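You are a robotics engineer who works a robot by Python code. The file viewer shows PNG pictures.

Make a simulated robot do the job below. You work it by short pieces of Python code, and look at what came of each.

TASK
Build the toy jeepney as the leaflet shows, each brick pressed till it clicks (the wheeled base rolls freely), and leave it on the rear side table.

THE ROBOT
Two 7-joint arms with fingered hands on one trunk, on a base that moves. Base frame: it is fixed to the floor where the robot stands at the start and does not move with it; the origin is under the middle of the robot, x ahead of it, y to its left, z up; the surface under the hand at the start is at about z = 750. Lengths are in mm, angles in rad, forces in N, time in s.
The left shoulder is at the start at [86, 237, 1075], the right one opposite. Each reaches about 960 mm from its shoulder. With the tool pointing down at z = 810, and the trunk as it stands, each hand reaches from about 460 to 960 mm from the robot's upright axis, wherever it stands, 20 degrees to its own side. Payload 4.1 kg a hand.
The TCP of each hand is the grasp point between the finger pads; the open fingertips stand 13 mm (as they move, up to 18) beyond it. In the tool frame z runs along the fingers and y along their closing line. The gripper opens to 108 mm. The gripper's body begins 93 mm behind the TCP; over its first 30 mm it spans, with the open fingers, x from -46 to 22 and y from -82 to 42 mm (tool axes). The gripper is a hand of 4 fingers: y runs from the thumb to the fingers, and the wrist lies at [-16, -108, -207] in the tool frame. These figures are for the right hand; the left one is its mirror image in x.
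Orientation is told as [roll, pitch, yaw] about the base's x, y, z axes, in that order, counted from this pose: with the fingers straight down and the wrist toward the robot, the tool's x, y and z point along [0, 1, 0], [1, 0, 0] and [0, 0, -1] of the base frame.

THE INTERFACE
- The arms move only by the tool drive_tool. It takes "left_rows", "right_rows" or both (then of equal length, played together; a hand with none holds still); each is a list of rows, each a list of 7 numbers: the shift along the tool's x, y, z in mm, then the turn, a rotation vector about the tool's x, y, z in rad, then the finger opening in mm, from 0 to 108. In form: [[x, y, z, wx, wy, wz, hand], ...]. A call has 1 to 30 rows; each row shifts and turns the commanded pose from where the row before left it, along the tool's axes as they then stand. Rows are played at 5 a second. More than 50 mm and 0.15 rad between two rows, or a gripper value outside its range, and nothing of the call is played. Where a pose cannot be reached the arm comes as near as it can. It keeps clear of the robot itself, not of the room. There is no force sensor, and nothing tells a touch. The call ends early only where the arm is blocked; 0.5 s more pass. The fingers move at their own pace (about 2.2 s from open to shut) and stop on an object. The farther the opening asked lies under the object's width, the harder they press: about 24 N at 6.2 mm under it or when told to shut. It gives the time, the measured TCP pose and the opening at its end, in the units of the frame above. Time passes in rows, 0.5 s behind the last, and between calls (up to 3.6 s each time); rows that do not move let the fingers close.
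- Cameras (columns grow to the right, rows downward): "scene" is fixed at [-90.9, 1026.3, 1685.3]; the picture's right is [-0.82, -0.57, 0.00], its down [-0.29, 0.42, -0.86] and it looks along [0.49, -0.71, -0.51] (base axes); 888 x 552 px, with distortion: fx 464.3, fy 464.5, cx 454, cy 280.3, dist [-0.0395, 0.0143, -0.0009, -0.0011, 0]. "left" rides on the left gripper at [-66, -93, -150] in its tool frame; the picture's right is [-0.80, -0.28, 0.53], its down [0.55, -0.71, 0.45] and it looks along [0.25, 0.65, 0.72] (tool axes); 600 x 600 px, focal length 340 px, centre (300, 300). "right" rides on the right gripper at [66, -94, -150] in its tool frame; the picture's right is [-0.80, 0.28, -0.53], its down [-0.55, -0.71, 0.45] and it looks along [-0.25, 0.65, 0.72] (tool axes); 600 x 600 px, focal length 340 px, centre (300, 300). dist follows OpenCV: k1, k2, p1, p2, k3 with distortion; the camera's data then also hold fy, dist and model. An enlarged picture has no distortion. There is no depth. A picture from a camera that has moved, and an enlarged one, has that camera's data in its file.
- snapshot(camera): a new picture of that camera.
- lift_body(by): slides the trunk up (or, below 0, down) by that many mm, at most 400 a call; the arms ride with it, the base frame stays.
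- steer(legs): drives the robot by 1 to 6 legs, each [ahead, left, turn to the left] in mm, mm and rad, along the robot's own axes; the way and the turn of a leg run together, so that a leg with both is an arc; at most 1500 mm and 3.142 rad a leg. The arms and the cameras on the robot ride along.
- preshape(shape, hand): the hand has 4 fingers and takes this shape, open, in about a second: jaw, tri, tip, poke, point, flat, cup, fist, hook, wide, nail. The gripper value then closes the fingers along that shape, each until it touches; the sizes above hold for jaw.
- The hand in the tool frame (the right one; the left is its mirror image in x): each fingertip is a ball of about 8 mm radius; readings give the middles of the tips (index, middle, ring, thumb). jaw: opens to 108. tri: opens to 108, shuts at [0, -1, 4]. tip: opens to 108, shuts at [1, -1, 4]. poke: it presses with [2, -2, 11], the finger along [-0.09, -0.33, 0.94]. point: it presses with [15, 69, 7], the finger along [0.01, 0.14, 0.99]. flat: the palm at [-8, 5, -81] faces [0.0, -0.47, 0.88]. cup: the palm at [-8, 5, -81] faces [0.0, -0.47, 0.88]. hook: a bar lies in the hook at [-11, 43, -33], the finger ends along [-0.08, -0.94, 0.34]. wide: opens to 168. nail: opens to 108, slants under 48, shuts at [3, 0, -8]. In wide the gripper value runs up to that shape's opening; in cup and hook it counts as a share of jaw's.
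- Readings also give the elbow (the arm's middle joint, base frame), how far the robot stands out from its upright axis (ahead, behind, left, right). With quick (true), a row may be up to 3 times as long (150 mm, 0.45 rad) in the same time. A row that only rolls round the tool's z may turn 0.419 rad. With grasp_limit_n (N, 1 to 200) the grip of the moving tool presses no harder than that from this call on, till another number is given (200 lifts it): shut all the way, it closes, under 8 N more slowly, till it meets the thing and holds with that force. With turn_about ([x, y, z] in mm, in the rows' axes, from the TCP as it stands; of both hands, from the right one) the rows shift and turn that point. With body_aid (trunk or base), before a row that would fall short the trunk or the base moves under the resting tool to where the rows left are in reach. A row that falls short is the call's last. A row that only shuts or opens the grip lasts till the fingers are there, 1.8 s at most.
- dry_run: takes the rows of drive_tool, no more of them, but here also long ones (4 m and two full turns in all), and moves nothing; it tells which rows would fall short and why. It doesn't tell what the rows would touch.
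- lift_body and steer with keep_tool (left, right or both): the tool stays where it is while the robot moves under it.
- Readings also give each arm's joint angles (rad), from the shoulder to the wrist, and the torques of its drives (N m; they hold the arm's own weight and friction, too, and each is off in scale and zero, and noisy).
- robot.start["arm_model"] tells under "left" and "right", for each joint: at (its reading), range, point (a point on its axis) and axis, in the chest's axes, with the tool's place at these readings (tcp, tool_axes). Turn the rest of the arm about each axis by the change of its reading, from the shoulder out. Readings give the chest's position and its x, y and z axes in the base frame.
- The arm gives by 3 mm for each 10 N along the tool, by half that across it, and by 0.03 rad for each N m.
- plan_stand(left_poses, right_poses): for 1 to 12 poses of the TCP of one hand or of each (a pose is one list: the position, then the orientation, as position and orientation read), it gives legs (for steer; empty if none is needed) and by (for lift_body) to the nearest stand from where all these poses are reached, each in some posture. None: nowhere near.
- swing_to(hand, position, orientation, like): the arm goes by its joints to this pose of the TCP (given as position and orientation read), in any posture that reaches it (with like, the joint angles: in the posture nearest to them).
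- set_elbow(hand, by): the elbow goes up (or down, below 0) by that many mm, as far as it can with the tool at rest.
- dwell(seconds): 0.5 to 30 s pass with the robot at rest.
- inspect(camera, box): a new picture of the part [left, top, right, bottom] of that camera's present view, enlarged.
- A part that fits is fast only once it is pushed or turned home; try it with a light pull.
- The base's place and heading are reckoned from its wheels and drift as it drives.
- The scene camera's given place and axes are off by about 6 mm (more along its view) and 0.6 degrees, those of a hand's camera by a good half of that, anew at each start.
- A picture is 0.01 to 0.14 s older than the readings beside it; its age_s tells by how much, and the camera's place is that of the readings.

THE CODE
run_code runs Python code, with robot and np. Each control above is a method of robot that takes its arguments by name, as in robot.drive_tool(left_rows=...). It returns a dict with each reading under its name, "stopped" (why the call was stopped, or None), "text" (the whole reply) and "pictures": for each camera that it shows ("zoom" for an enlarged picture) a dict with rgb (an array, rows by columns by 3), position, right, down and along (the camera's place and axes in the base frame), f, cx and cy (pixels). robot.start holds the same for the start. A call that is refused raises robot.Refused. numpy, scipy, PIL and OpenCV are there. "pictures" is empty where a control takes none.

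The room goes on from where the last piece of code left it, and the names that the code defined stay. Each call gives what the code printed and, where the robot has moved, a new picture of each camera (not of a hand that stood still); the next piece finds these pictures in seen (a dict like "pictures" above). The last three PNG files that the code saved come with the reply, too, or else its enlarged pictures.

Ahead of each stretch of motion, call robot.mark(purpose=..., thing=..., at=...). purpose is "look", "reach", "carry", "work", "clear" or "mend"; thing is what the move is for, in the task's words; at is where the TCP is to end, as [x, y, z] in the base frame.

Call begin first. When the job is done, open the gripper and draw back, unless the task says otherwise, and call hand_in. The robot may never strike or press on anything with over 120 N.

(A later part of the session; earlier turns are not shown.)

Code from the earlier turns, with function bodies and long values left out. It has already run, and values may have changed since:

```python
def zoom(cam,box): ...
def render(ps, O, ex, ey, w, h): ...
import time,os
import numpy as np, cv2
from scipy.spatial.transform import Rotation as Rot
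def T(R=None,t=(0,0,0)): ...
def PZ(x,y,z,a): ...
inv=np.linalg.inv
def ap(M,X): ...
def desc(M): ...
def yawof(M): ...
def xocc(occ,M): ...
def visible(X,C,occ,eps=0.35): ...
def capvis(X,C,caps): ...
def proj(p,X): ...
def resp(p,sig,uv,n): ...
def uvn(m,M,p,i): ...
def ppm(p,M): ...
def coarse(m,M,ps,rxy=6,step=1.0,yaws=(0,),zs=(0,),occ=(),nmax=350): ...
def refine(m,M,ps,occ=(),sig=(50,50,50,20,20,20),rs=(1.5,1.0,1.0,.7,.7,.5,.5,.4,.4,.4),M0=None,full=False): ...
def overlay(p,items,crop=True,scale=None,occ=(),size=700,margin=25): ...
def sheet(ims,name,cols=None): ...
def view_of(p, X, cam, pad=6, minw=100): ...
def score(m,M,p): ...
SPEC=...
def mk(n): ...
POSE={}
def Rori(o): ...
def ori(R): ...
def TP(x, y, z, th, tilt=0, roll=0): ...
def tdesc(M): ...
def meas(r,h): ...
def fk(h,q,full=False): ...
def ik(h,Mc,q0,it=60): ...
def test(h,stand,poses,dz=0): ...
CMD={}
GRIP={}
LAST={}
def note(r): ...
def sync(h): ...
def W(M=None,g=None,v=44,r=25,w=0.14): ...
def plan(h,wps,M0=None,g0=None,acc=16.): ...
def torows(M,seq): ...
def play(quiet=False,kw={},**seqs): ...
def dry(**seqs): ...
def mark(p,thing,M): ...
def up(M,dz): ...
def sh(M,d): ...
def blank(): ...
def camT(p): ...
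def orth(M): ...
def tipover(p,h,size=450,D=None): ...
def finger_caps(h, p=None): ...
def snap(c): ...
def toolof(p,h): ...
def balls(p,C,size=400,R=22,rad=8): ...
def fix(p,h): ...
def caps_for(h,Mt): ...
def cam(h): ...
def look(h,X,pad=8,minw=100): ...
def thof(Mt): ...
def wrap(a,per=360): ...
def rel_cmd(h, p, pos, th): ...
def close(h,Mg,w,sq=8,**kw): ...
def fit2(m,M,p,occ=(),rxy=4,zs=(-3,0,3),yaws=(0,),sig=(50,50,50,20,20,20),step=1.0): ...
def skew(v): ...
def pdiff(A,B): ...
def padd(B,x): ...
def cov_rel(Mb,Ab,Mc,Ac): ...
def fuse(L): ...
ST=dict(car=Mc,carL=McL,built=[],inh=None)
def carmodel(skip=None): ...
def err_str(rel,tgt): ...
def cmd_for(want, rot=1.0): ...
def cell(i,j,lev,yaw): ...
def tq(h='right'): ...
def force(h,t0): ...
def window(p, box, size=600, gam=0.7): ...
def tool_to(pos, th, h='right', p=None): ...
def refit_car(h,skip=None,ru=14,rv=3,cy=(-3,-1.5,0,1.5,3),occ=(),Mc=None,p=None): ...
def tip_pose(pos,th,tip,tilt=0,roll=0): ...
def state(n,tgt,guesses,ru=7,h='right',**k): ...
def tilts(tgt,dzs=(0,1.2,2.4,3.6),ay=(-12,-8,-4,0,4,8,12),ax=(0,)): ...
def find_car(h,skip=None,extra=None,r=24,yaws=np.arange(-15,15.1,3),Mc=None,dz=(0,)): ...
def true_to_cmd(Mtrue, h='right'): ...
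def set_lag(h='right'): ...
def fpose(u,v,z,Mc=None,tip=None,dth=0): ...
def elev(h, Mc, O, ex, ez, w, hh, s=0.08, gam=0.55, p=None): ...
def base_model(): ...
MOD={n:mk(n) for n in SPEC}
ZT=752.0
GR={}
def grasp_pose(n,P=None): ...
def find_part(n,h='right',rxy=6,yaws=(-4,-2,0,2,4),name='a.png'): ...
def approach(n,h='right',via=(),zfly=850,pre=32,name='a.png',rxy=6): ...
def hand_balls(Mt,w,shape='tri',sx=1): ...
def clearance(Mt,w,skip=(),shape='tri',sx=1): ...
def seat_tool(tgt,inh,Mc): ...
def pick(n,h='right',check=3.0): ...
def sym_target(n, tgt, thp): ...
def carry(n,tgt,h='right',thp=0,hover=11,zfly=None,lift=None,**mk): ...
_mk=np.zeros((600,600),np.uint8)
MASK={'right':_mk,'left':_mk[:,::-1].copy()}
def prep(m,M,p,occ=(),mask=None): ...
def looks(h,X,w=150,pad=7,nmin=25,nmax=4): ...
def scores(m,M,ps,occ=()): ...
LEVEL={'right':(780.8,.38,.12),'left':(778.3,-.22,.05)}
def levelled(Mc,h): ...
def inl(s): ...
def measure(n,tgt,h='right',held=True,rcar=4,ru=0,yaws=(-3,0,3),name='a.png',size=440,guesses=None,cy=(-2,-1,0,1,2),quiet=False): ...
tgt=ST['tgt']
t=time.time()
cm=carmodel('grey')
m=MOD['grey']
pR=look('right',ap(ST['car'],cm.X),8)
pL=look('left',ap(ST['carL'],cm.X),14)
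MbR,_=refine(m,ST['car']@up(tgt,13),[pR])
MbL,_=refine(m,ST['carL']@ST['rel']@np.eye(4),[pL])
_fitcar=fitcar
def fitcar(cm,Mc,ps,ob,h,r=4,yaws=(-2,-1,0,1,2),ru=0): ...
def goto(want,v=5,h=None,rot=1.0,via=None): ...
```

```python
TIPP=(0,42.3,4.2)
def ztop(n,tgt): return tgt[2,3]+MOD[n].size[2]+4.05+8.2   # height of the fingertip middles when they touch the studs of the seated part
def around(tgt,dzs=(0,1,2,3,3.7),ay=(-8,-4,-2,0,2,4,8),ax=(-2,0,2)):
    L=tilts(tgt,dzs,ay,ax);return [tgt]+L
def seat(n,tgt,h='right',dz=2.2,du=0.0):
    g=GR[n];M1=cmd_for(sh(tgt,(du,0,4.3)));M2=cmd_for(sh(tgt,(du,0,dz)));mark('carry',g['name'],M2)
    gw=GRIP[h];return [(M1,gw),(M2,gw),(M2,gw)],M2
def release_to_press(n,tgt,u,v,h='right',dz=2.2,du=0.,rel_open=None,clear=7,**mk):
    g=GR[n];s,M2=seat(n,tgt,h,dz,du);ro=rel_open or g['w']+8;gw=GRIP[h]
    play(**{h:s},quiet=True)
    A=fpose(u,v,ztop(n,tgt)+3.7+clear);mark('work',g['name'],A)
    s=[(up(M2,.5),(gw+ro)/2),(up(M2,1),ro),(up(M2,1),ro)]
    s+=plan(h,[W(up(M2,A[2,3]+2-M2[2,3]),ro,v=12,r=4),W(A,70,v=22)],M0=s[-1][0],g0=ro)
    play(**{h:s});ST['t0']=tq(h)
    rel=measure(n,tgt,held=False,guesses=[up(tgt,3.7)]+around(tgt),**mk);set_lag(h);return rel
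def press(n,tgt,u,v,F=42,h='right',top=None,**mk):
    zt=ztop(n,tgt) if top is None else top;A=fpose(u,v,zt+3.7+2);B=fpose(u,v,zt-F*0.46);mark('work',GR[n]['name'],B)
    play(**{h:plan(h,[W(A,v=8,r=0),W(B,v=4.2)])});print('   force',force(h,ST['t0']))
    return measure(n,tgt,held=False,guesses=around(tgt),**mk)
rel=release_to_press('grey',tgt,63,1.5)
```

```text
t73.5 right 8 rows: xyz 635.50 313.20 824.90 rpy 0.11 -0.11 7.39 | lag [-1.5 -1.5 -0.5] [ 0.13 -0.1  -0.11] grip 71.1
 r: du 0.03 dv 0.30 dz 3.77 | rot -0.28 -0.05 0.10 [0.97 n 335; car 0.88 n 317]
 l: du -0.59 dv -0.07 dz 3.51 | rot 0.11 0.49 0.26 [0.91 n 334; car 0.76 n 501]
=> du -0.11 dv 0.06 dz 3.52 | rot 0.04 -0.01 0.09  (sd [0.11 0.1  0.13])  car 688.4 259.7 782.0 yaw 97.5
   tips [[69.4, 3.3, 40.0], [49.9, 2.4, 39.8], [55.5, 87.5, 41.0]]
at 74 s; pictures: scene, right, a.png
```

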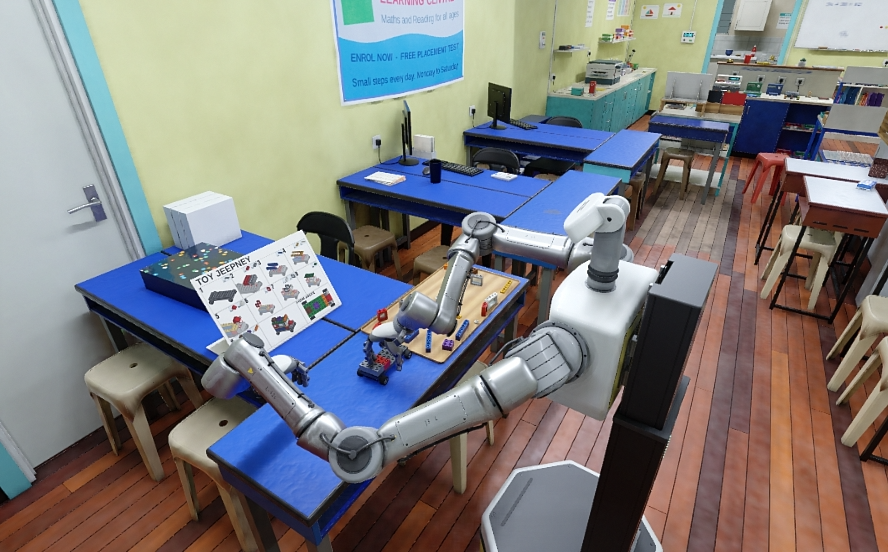

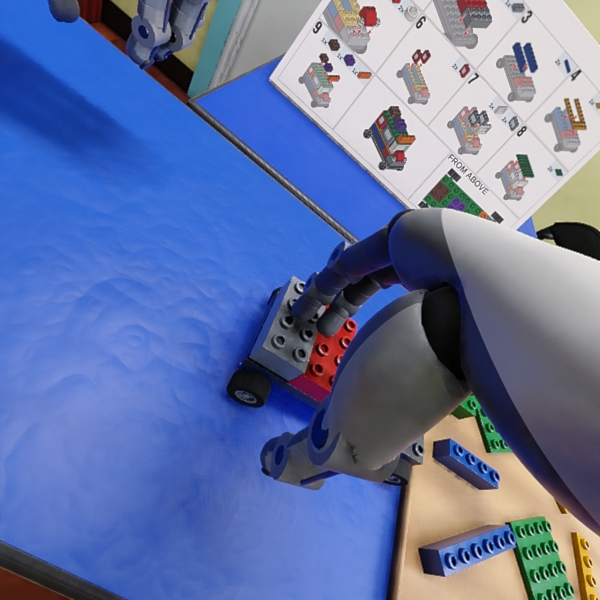

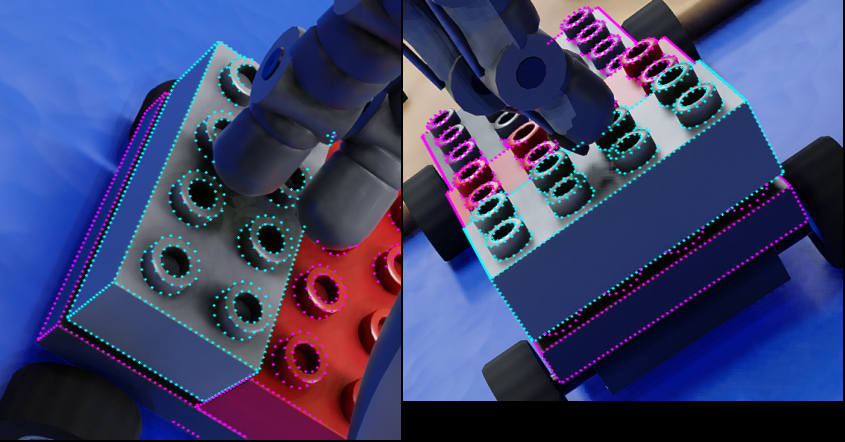

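```python
rel=press('grey',tgt,63,1.5,42)
```

```text
t75.4 right 7 rows: xyz 638.20 318.80 812.10 rpy 0.63 -2.81 7.51 | lag [ 0.7  1.3 14.3] [ 0.99 -2.7   0.07] grip 70.5
   force [-3.1  5.5 38.6]
 r: du -0.17 dv -0.47 dz -0.53 | rot 0.03 0.26 -0.05 [0.97 n 260; car 0.96 n 293]
 l: du -0.68 dv -0.08 dz -0.22 | rot 0.02 0.84 0.23 [0.92 n 253; car 0.75 n 540]
=> du -0.05 dv -0.06 dz -0.03 | rot 0.11 0.47 -0.06  (sd [0.12 0.12 0.12])  car 688.8 261.3 781.7 yaw 97.6
   tips [[73.3, 1.1, 28.9], [53.8, -0.3, 27.9], [58.5, 84.3, 26.0]]
at 75 s; pictures: scene, right, a.png
```

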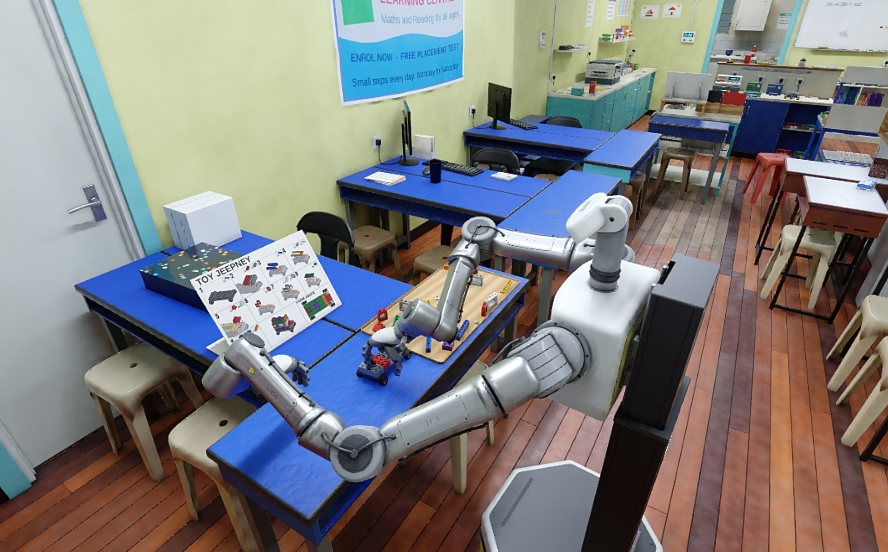

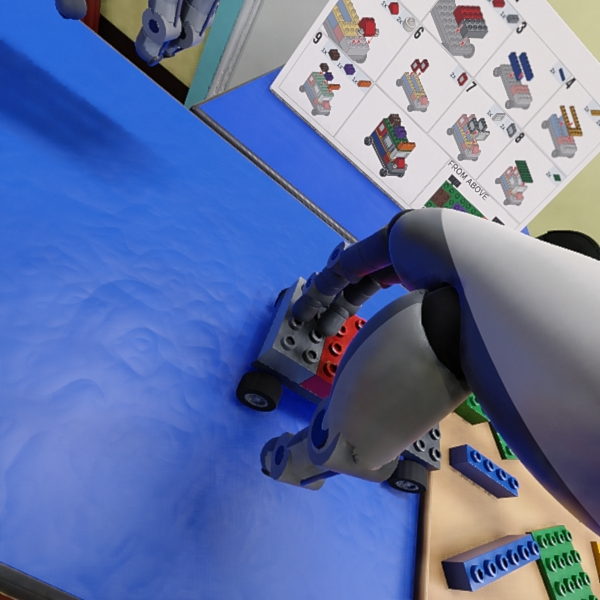

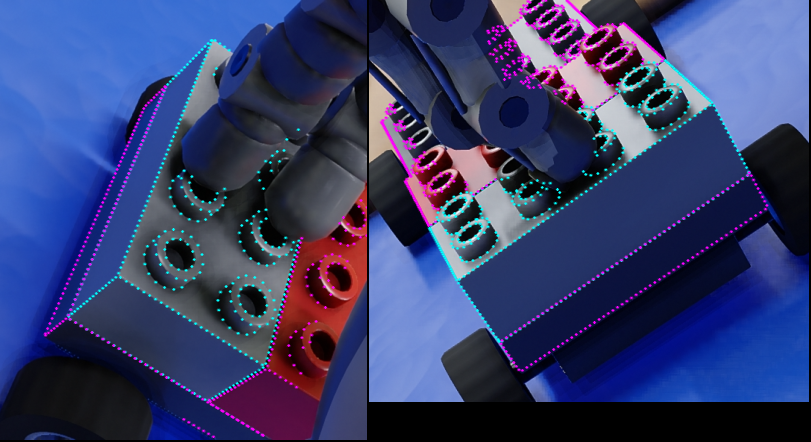

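```python
ST['built'].append(('grey',tgt))
p=look('left',np.array([[545,160,745],[640,165,765],[560,0,765],[640,60,780]]),5)
s=0.12
im=render([p],np.array([660,162.,790]),np.array([-1,-0.05,0])*s,np.array([0,0,-1.])*s,int(130/s),int(55/s)).copy()
for z in range(740,790,5): cv2.line(im,(0,int((790-z)/s)),(60,int((790-z)/s)),(255,255,0));cv2.putText(im,str(z),(62,int((790-z)/s)+4),0,.4,(255,255,0))
sheet([im,p['rgb']],'a.png')
for n in('blueA','blueB','purple','sblue'):
    m=MOD[n];q=look('left',ap(POSE[n],m.X),8);M,sc=coarse(m,sh(POSE[n],(0,-4,-3)),[q],rxy=8,zs=(-2,0,2),yaws=(-2,0,2));M,info=refine(m,M,[q],sig=(50,50,3,.5,.5,20));print(n,desc(M),info,np.round(M[:3,3]-POSE[n][:3,3],1))
```

```text
blueA xyz 588.89 -20.88 747.86 rpy -0.01 0.11 103.75 inl 0.67 n 377 med 0.09 [-2.1 -5.1 -4.1]
blueB xyz 645.27 91.27 748.47 rpy 0.05 -0.20 -55.15 inl 0.79 n 364 med 0.07 [ -1.3 -10.6  -3.5]
purple xyz 581.62 73.59 748.31 rpy -0.06 -0.08 19.93 inl 0.84 n 240 med 0.07 [-1.8 -3.4 -3.7]
sblue xyz 708.37 106.58 746.84 rpy -0.04 -0.01 95.32 inl 0.29 n 242 med 0.13 [-1.8 -3.9 -5.2]
at 75 s; pictures: a.png
```

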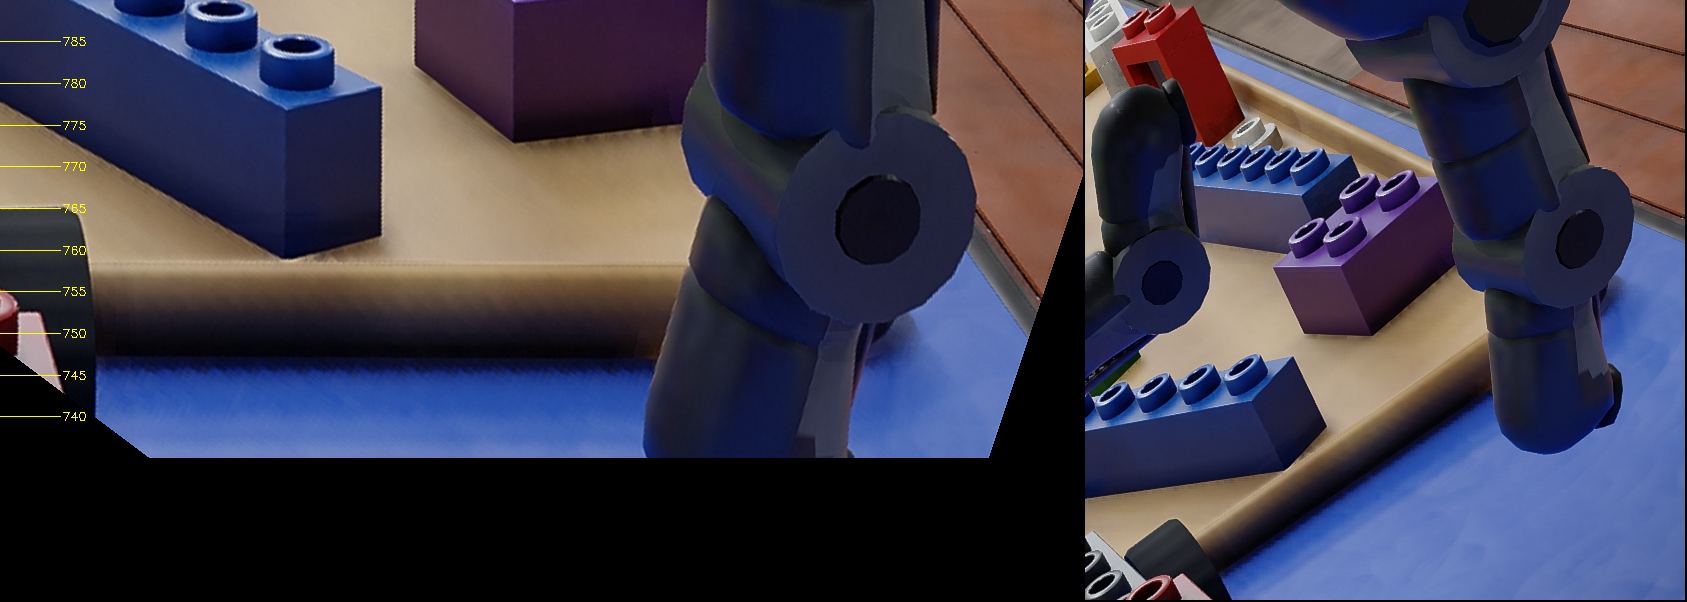

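```python
POSE['blueB']=sh(POSE['blueB'],(0,-6,0))
def liftoff(h='right',zfly=850):
    M0=CMD[h];return [W(up(M0,24),v=8,r=0),W(up(M0,max(zfly-M0[2,3],40)),v=26,r=14)]
def carry(n,tgt,h='right',thp=0,hover=11,off=(0,0),zfly=None,**mk):
    g=GR[n];tgt=sym_target(n,tgt,thp);ST['tgt']=tgt;Mh=seat_tool(sh(tgt,(*off,hover)),ST['inh'],ST['car'])
    top=max([M[2,3]+MOD[k].size[2] for k,M in ST['built']])+ST['car'][2,3]+4
    zb=max(ZT+43+12,top+14)+g['z'];zfly=zfly or max(zb,Mh[2,3]+14)
    M0=CMD[h];mark('carry',g['name'],Mh)
    s=plan(h,[W(up(M0,zfly-M0[2,3]),r=14,v=26),W(up(Mh,zfly-Mh[2,3]),r=12),W(Mh,v=12)])
    d=dry(**{h:s})
    if not d.startswith('every'): print(d);raise RuntimeError('reach')
    play(**{h:s});rel=measure(n,tgt,h=h,**mk);set_lag(h);return rel
GR['blueB']=dict(name='blue 1x6 brick',th=34,z=18,w=15.6,open=29,sq=7)
GR['blueA']=dict(name='blue 1x6 brick',th=14,z=19.5,w=15.6,open=26,sq=7)
q=approach('blueB',via=liftoff(),rxy=7,name='p.png')
if q>.7:
    pick('blueB');rel=carry('blueB',cell(2.5,0,0,0),hover=12,off=(-6,0))
```

```text
t78.3 right 12 rows: xyz 645.20 96.10 801.90 rpy -0.34 -0.06 34.49 | lag [-1.3  0.3 -0.1] [-0.25 -0.24  0.12] grip 29.4
blueB xyz 647.35 99.40 751.22 rpy -0.02 0.11 -55.03 inl 0.88 n 275 med 0.04 moved [ 0.8  3.6 -0.8]
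clearance [('sblue', 13.6)]
t80.9 right 6 rows: xyz 646.10 98.80 771.70 rpy 0.23 0.00 34.95 | lag [-0.9  0.1  3.1] [0.19 0.13 0.15] grip 10.1
t83.2 right 9 rows: xyz 716.90 227.10 812.40 rpy -0.17 0.17 7.56 | lag [-0.7  0.3  0.7] [-0.19  0.15 -0.02] grip 7.9
 r: du -6.76 dv 0.03 dz 12.10 | rot 3.59 -0.47 0.42 [0.97 n 211; car 0.95 n 183]
 l: du -7.89 dv 0.43 dz 12.73 | rot 3.07 -0.41 0.43 [0.90 n 270; car 0.86 n 912]
=> du -6.64 dv 0.48 dz 13.09 | rot 3.16 -0.44 0.42  (sd [0.11 0.11 0.13])  car 688.0 261.7 781.6 yaw 97.2
   in hand xyz -0.11 -2.04 17.22 rpy 176.79 -0.46 -179.94
at 83 s; pictures: scene, right, p.png, a.png
```

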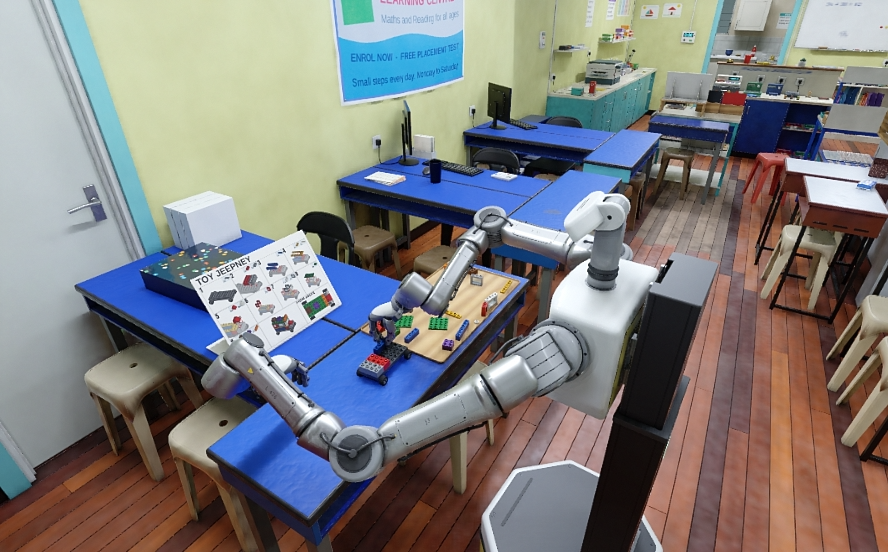

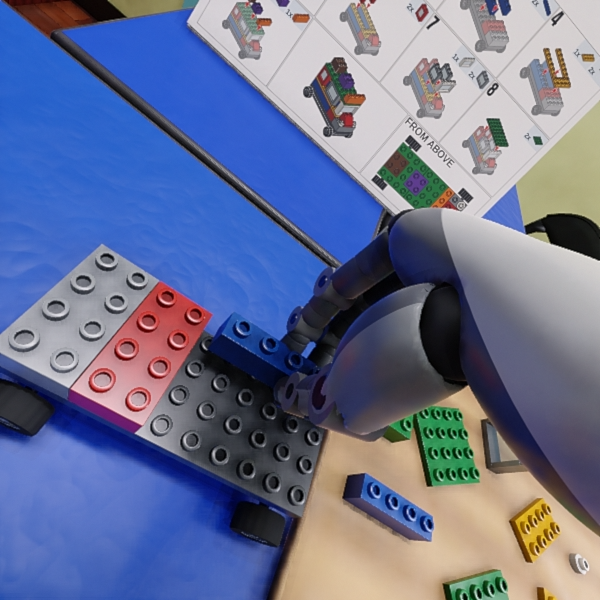

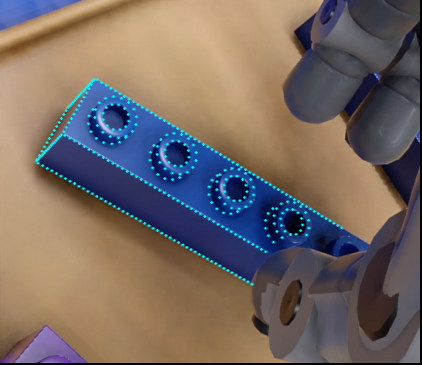

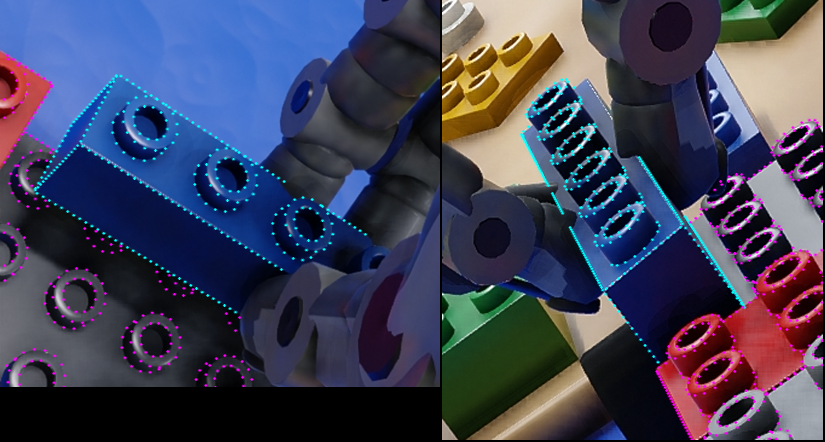

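```python
def align(n,tgt,du=0.,dv=0.,z=6.,h='right',via=None,**mk):
    mark('carry',GR[n]['name'],cmd_for(up(tgt,3.6)))
    goto(sh(tgt,(du,dv,z)),v=6,via=via);rel=measure(n,tgt,h=h,**mk);set_lag(h);e=ST['err']
    return ST['ok'] and abs(e[0])<1.6 and abs(e[1])<1.3 and np.abs(np.degrees(e[3:])).max()<2.0 and e[2]>3.0
tgt=ST['tgt']
if align('blueB',tgt,du=-0.7,name=None):
    rel=release_to_press('blueB',tgt,-32,-24+1.0,du=-0.1)
```

```text
t84.3 right 2 rows: xyz 716.60 232.10 805.00 rpy -0.69 -2.98 7.22 | lag [ 0.3 -0.6  0.3] [-0.25  0.15  0.03] grip 7.0
 r: du -1.84 dv -0.29 dz 4.88 | rot -0.97 2.79 -0.76 [0.90 n 213; car 0.94 n 172]
 l: du -3.54 dv 0.29 dz 5.33 | rot -0.09 2.27 0.23 [0.74 n 241; car 0.86 n 887]
=> du -1.43 dv 0.24 dz 5.89 | rot -0.79 2.06 0.02  (sd [0.13 0.13 0.18])  car 688.0 261.8 782.3 yaw 97.2
   in hand xyz -1.13 -2.17 16.96 rpy 177.69 1.63 179.90
at 84 s; pictures: scene, right, 324_zoom.png, 326_zoom.png, 327_zoom.png
```

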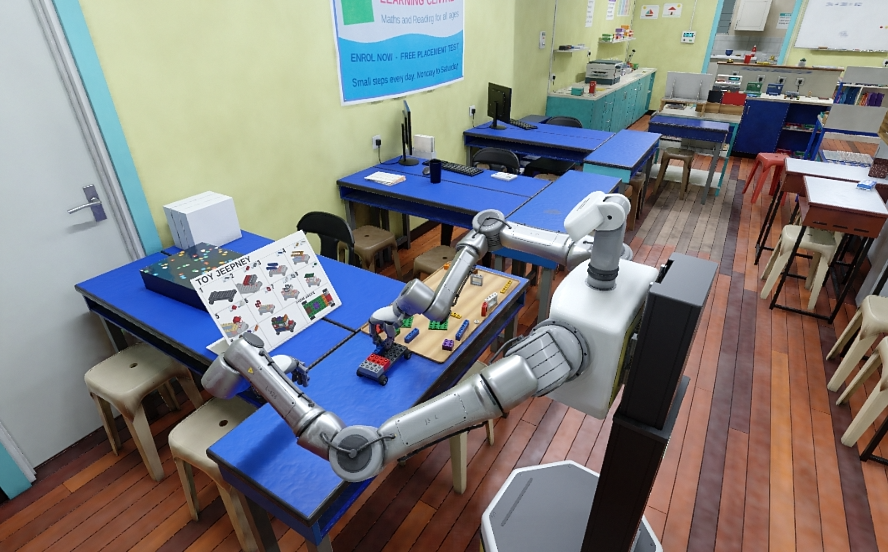

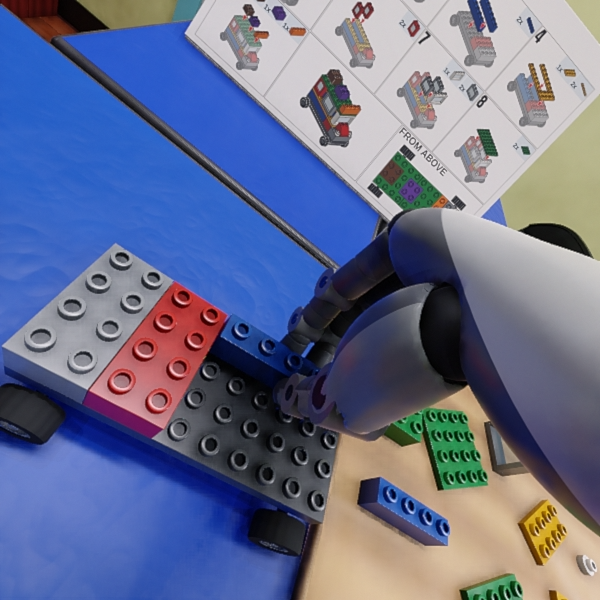

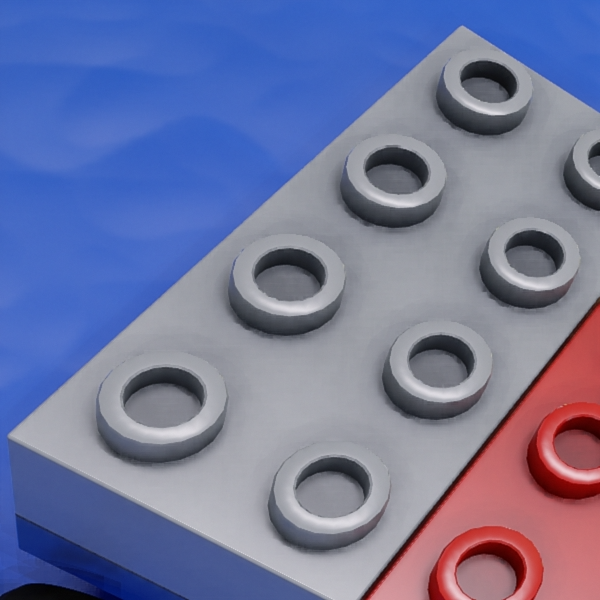

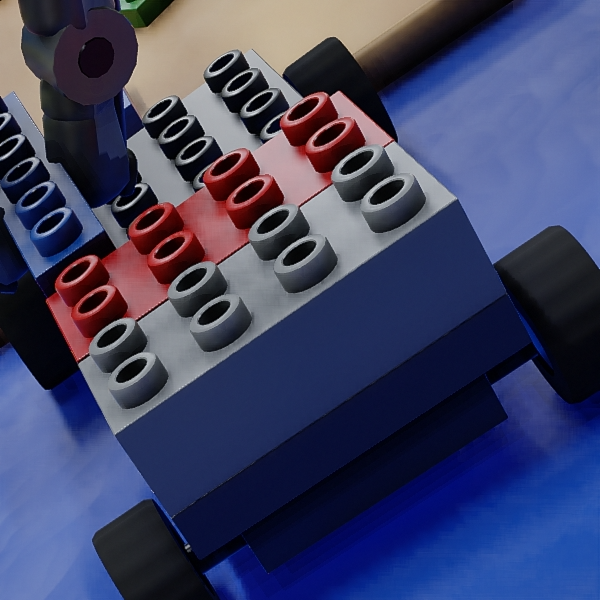

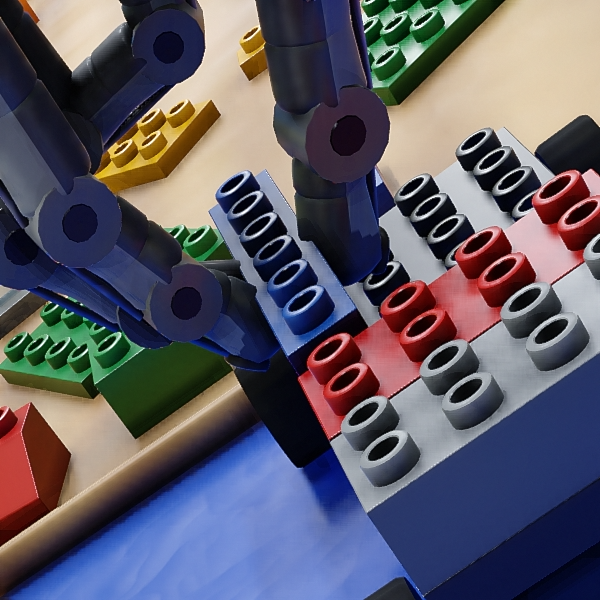

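```python
if align('blueB',tgt,du=-0.3,z=5.8,name='h.png'):
    rel=release_to_press('blueB',tgt,-32,-24+1.0,du=-0.1)
```

```text
t85.0 right 2 rows: xyz 716.50 233.50 802.90 rpy 1.60 -2.06 7.10 | lag [-0.3  0.2 -1.7] [-0.04  0.3   0.05] grip 6.9
 r: du -1.08 dv -0.05 dz 3.56 | rot -0.23 2.23 -1.39 [0.89 n 200; car 0.94 n 175]
 l: du -3.63 dv -0.04 dz 4.04 | rot -0.61 2.01 -0.18 [0.70 n 236; car 0.85 n 880]
=> du -0.73 dv 0.16 dz 4.69 | rot -0.60 1.59 -0.36  (sd [0.14 0.13 0.18])  car 688.8 261.7 781.7 yaw 97.1
   in hand xyz -1.42 -1.83 16.72 rpy 178.27 3.33 -179.85
t89.8 right 10 rows: xyz 672.60 226.70 827.20 rpy 0.17 0.00 7.51 | lag [-0.2 -0.9 -2.2] [0.17 0.02 0.39] grip 53.0
 r: du -0.18 dv -0.43 dz 3.12 | rot 0.41 0.33 -0.26 [0.93 n 261; car 0.93 n 204]
 l: du -2.59 dv -0.08 dz 2.98 | rot 0.62 0.46 -0.07 [0.88 n 289; car 0.85 n 917]
=> du -0.05 dv -0.06 dz 3.71 | rot 0.37 0.17 -0.10  (sd [0.13 0.1  0.14])  car 687.6 262.9 780.9 yaw 97.2
   tips [[-24.5, -16.3, 42.1], [-42.6, -16.5, 43.2], [-38.5, 55.6, 43.2]]
at 90 s; pictures: scene, right, h.png, a.png
```

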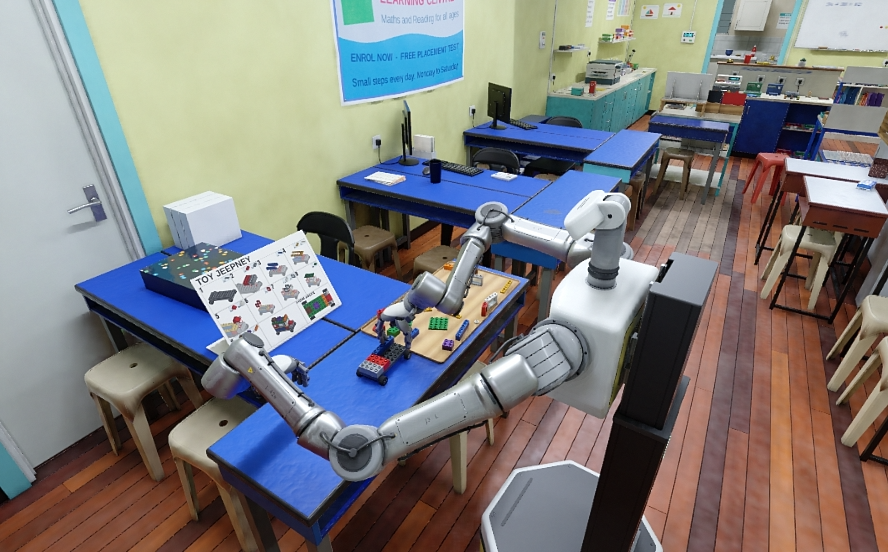

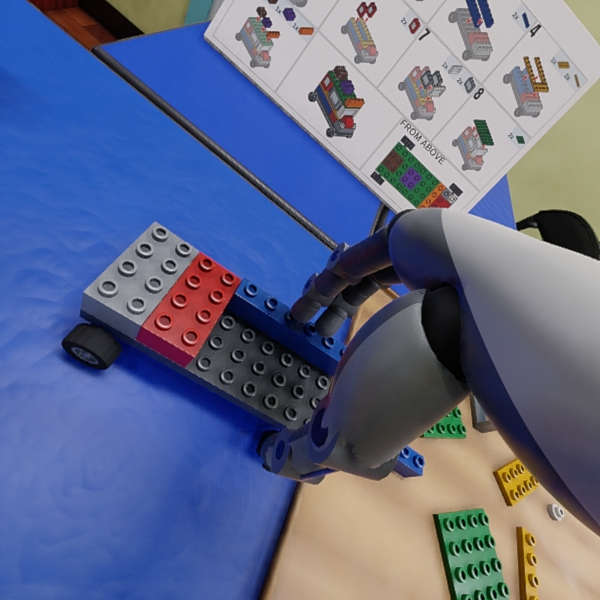

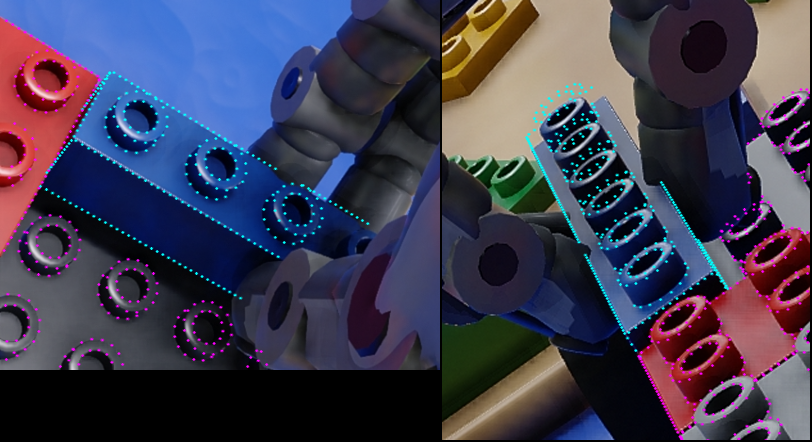

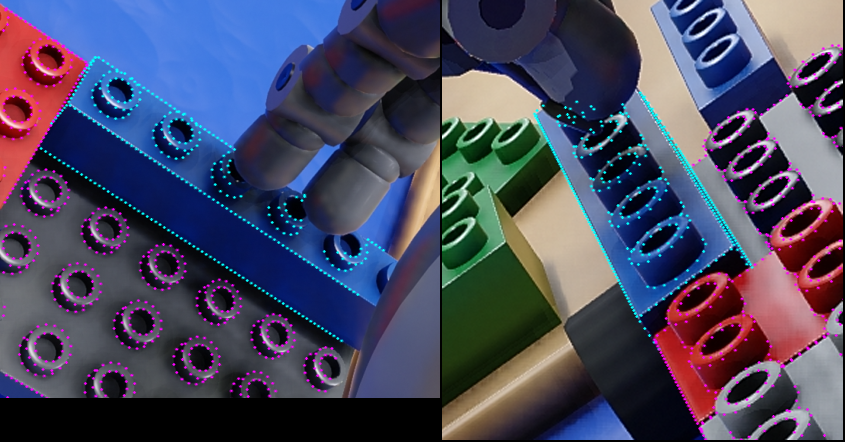

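```python
rel=press('blueB',tgt,-32,-24+1.2,36)
```

```text
t91.8 right 7 rows: xyz 673.80 231.70 815.80 rpy 0.86 -2.81 7.51 | lag [ 1.1  2.8 14.1] [ 1.21 -2.67  0.38] grip 67.8
   force [ 0.6  5.7 33.2]
 r: du -0.06 dv 0.14 dz 3.42 | rot 1.32 0.70 -0.61 [0.57 n 236; car 0.95 n 196]
 l: du -0.85 dv -0.10 dz 2.34 | rot 1.53 -0.13 -0.02 [0.45 n 219; car 0.85 n 921]
=> du -0.06 dv 0.14 dz 3.42 | rot 1.32 0.70 -0.61  (sd [0.41 1.07 1.43])  car 687.7 266.3 781.1 yaw 97.2
   tips [[-22.2, -27.3, 32.7], [-40.9, -22.2, 33.6], [-38.7, 60.5, 29.9]]
at 92 s; pictures: scene, right, a.png
```

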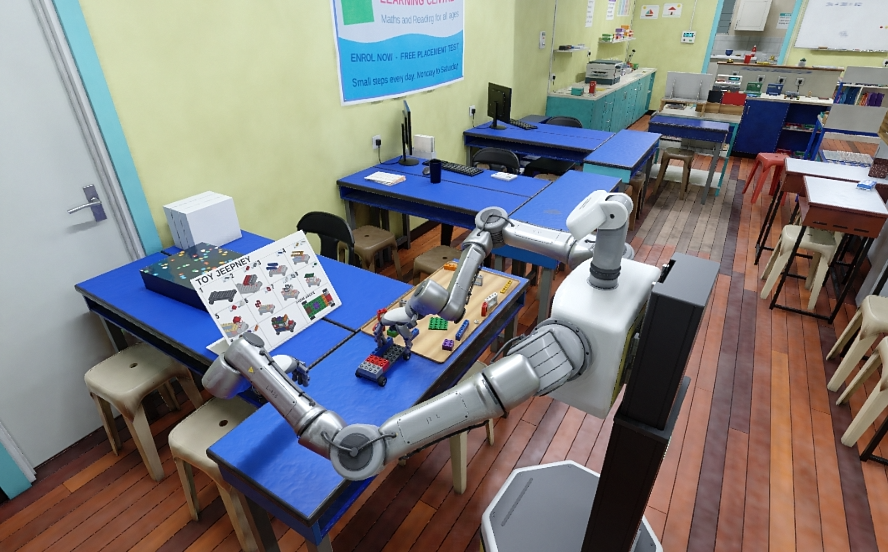

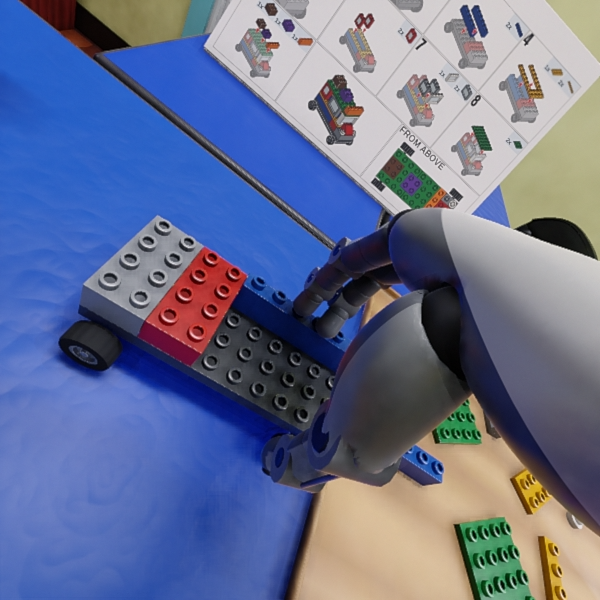

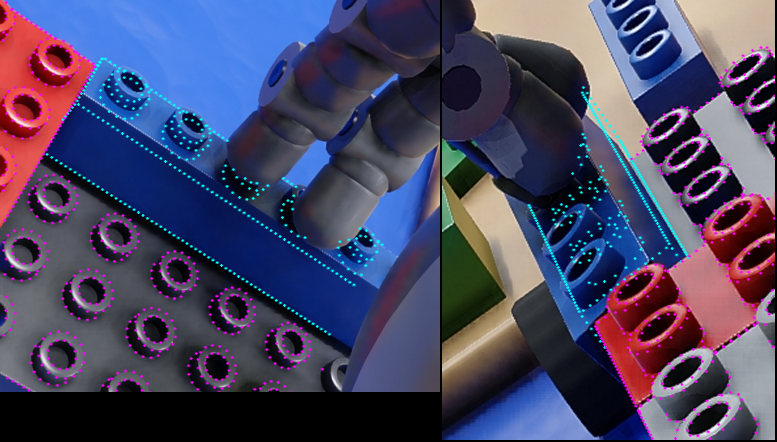

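```python
gs=tilts(tgt,dzs=(0,.7,1.4,2.1,2.8,3.5),ay=(-2,-1,0,1,2),ax=np.arange(-4,22,2))
rel=measure('blueB',tgt,held=False,guesses=[tilts(tgt,(2,),(0,),(10,))[0]]+gs,size=520)
print(LAST['right_fingertips'])
```

```text
r: du 0.08 dv -0.05 dz 1.57 | rot 11.71 -0.08 0.04 [0.89 n 226; car 0.95 n 192]
 l: du -2.01 dv 0.05 dz 0.85 | rot 12.03 -0.09 -0.11 [0.84 n 220; car 0.85 n 920]
=> du 0.05 dv 0.06 dz 1.68 | rot 11.79 -0.01 -0.09  (sd [0.15 0.11 0.15])  car 687.7 266.3 781.1 yaw 97.2
   tips [[-22.2, -27.3, 32.7], [-40.9, -22.2, 33.6], [-38.7, 60.5, 29.9]]
[[10.3, 45.1, 3.5], [-8.4, 40.0, 2.0], [-27.1, -7.7, -60.3], [-5.6, -42.8, 1.5]]
at 92 s; pictures: a.png
```

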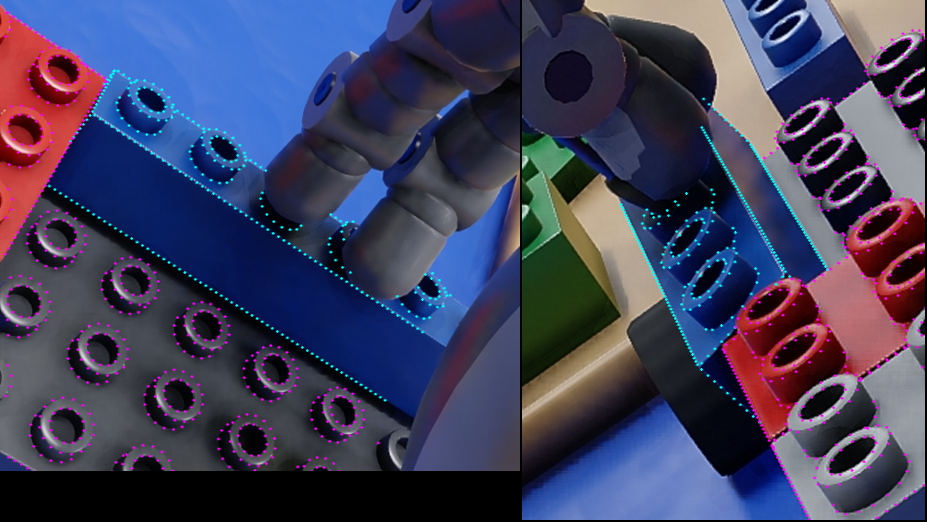

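```python
M0=CMD['right'];ev=PZ(0,0,0,yawof(ST['Mc']))[:3,1]
r=play(right=[(sh(M0,ev*k+np.array([0,0,-.4*k])),70) for k in(1,2,3,4)]);print(force('right',ST['t0']),r['right_fingertips'])
gs=tilts(tgt,dzs=(0,.7,1.4,2.1),ay=(-1,0,1),ax=np.arange(-14,15,2))
rel=measure('blueB',tgt,held=False,guesses=[tgt]+gs)
```

```text
t93.1 right 4 rows: xyz 671.20 230.70 816.10 rpy 0.86 -3.32 7.28 | lag [ 2.5  2.3 16. ] [ 1.27 -3.19  0.15] grip 70.3
[ 1.3  4.  35.7] [[8.9, 46.7, 3.6], [-9.2, 42.3, 4.0], [-27.1, -7.7, -60.3], [-5.6, -42.8, 1.5]]
 r: du 0.01 dv -0.18 dz 1.44 | rot 11.58 0.01 -0.04 [0.87 n 224; car 0.95 n 196]
 l: du -2.30 dv 0.05 dz 0.73 | rot 11.96 -0.11 -0.11 [0.83 n 220; car 0.85 n 920]
=> du 0.03 dv 0.05 dz 1.69 | rot 11.63 0.02 -0.10  (sd [0.15 0.11 0.15])  car 688.5 266.5 781.2 yaw 97.3
   tips [[-23.4, -26.5, 32.8], [-41.5, -22.2, 31.8], [-38.2, 62.9, 29.2]]
at 93 s; pictures: scene, a.png
```

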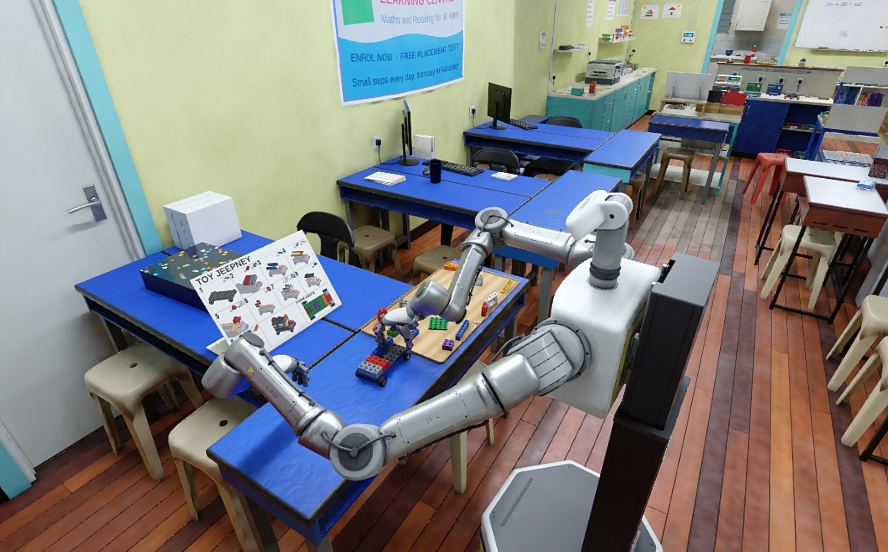

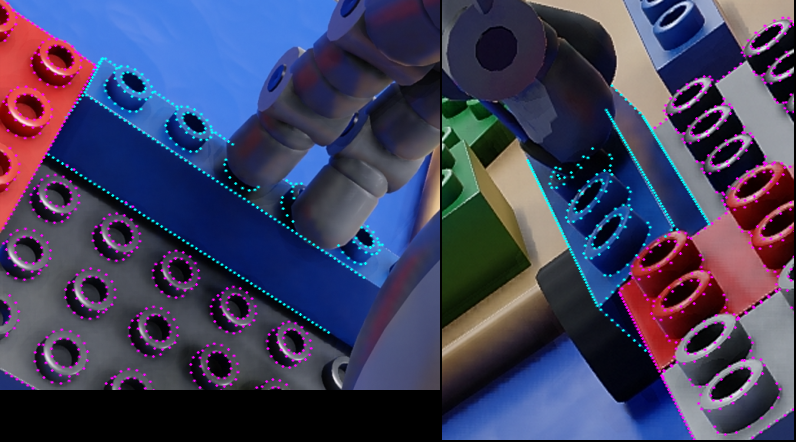

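```python
zt=ztop('blueB',tgt)
def hop(u,v,zc,h='right',lift=None):
    # unload, rise clear of the studs, and go over the next press point (zc: height of the fingertip middles)
    A=fpose(u,v,zc);M0=CMD[h]
    return [W(up(M0,A[2,3]+1-M0[2,3]),v=8,r=0),W(A,v=14,r=0)]
mark('mend','blue 1x6 brick',fpose(-6,-22,zt))
r=play(right=plan('right',hop(-6,-22,zt+2+7)));ST['t0']=tq()
rel=measure('blueB',tgt,held=False,guesses=[tgt]+gs);set_lag()
```

```text
t95.0 right 7 rows: xyz 668.90 257.50 827.00 rpy 0.06 0.00 7.56 | lag [-0.8 -0.7 -0.6] [0.06 0.01 0.3 ] grip 68.4
 r: du -0.32 dv -0.26 dz 0.34 | rot 2.89 0.62 -0.16 [0.87 n 178; car 0.95 n 230]
 l: du -2.45 dv 0.10 dz 0.05 | rot 3.35 0.75 0.01 [0.94 n 193; car 0.81 n 962]
=> du -0.13 dv 0.05 dz 0.74 | rot 3.03 0.49 -0.03  (sd [0.2  0.11 0.2 ])  car 690.1 262.5 782.4 yaw 98.3
   tips [[6.5, -22.6, 42.4], [-11.9, -23.0, 42.0], [-6.9, 62.9, 44.5]]
at 95 s; pictures: scene, right, a.png
```

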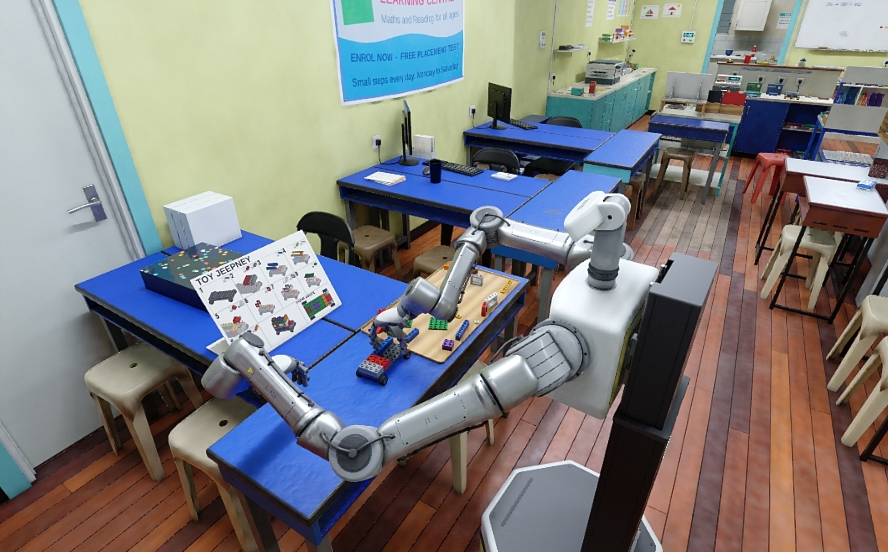

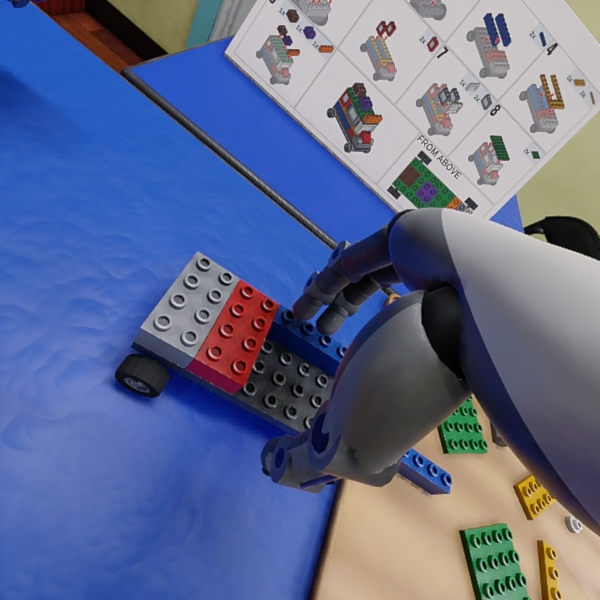

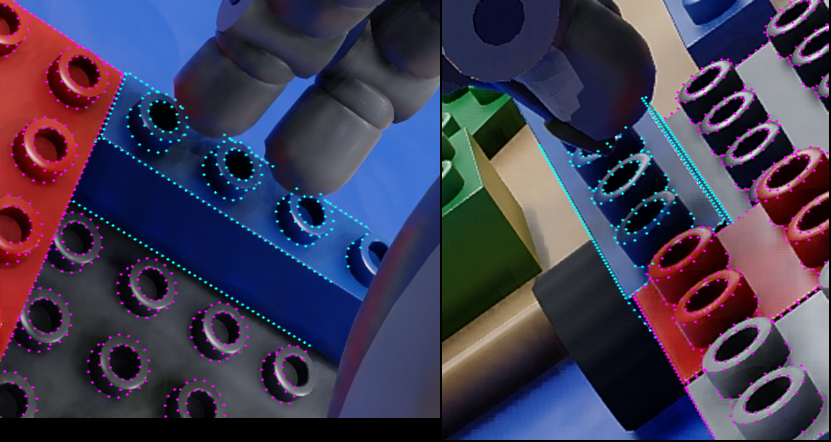

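```python
def press(n,tgt,u,v,F=42,h='right',top=None,pre=5.7,gs=None,via=(),**mk):
    zt=ztop(n,tgt) if top is None else top;A=fpose(u,v,zt+pre);B=fpose(u,v,zt-F*0.48);mark('work',GR[n]['name'],B)
    play(**{h:plan(h,list(via)+[W(A,v=14,r=0),W(B,v=4.2)])});print('   force',force(h,ST['t0']))
    return measure(n,tgt,held=False,guesses=gs or [tgt]+tilts(tgt,(0,.7,1.4,2.1,3),(-3,-1.5,0,1.5,3),np.arange(-12,13,3)),**mk)
rel=press('blueB',tgt,-44,-21.3,33,pre=7)
```

```text
t97.3 right 9 rows: xyz 674.90 217.70 815.70 rpy 0.57 -2.52 8.59 | lag [ 0.3  1.5 14.6] [ 0.94 -2.41  0.33] grip 66.7
   force [-2.4  6.  34. ]
 r: du -0.04 dv -0.04 dz 0.14 | rot -0.50 0.20 -0.16 [0.89 n 301; car 0.95 n 190]
 l: du -0.40 dv -0.13 dz -0.08 | rot -0.27 0.04 0.02 [0.91 n 187; car 0.86 n 920]
=> du -0.01 dv -0.16 dz 0.01 | rot -0.46 0.01 0.01  (sd [0.12 0.16 0.14])  car 689.5 265.2 780.1 yaw 98.2
   tips [[-34.6, -19.1, 32.4], [-52.5, -21.0, 32.7], [-49.8, 63.9, 30.2]]
at 97 s; pictures: scene, right, a.png
```

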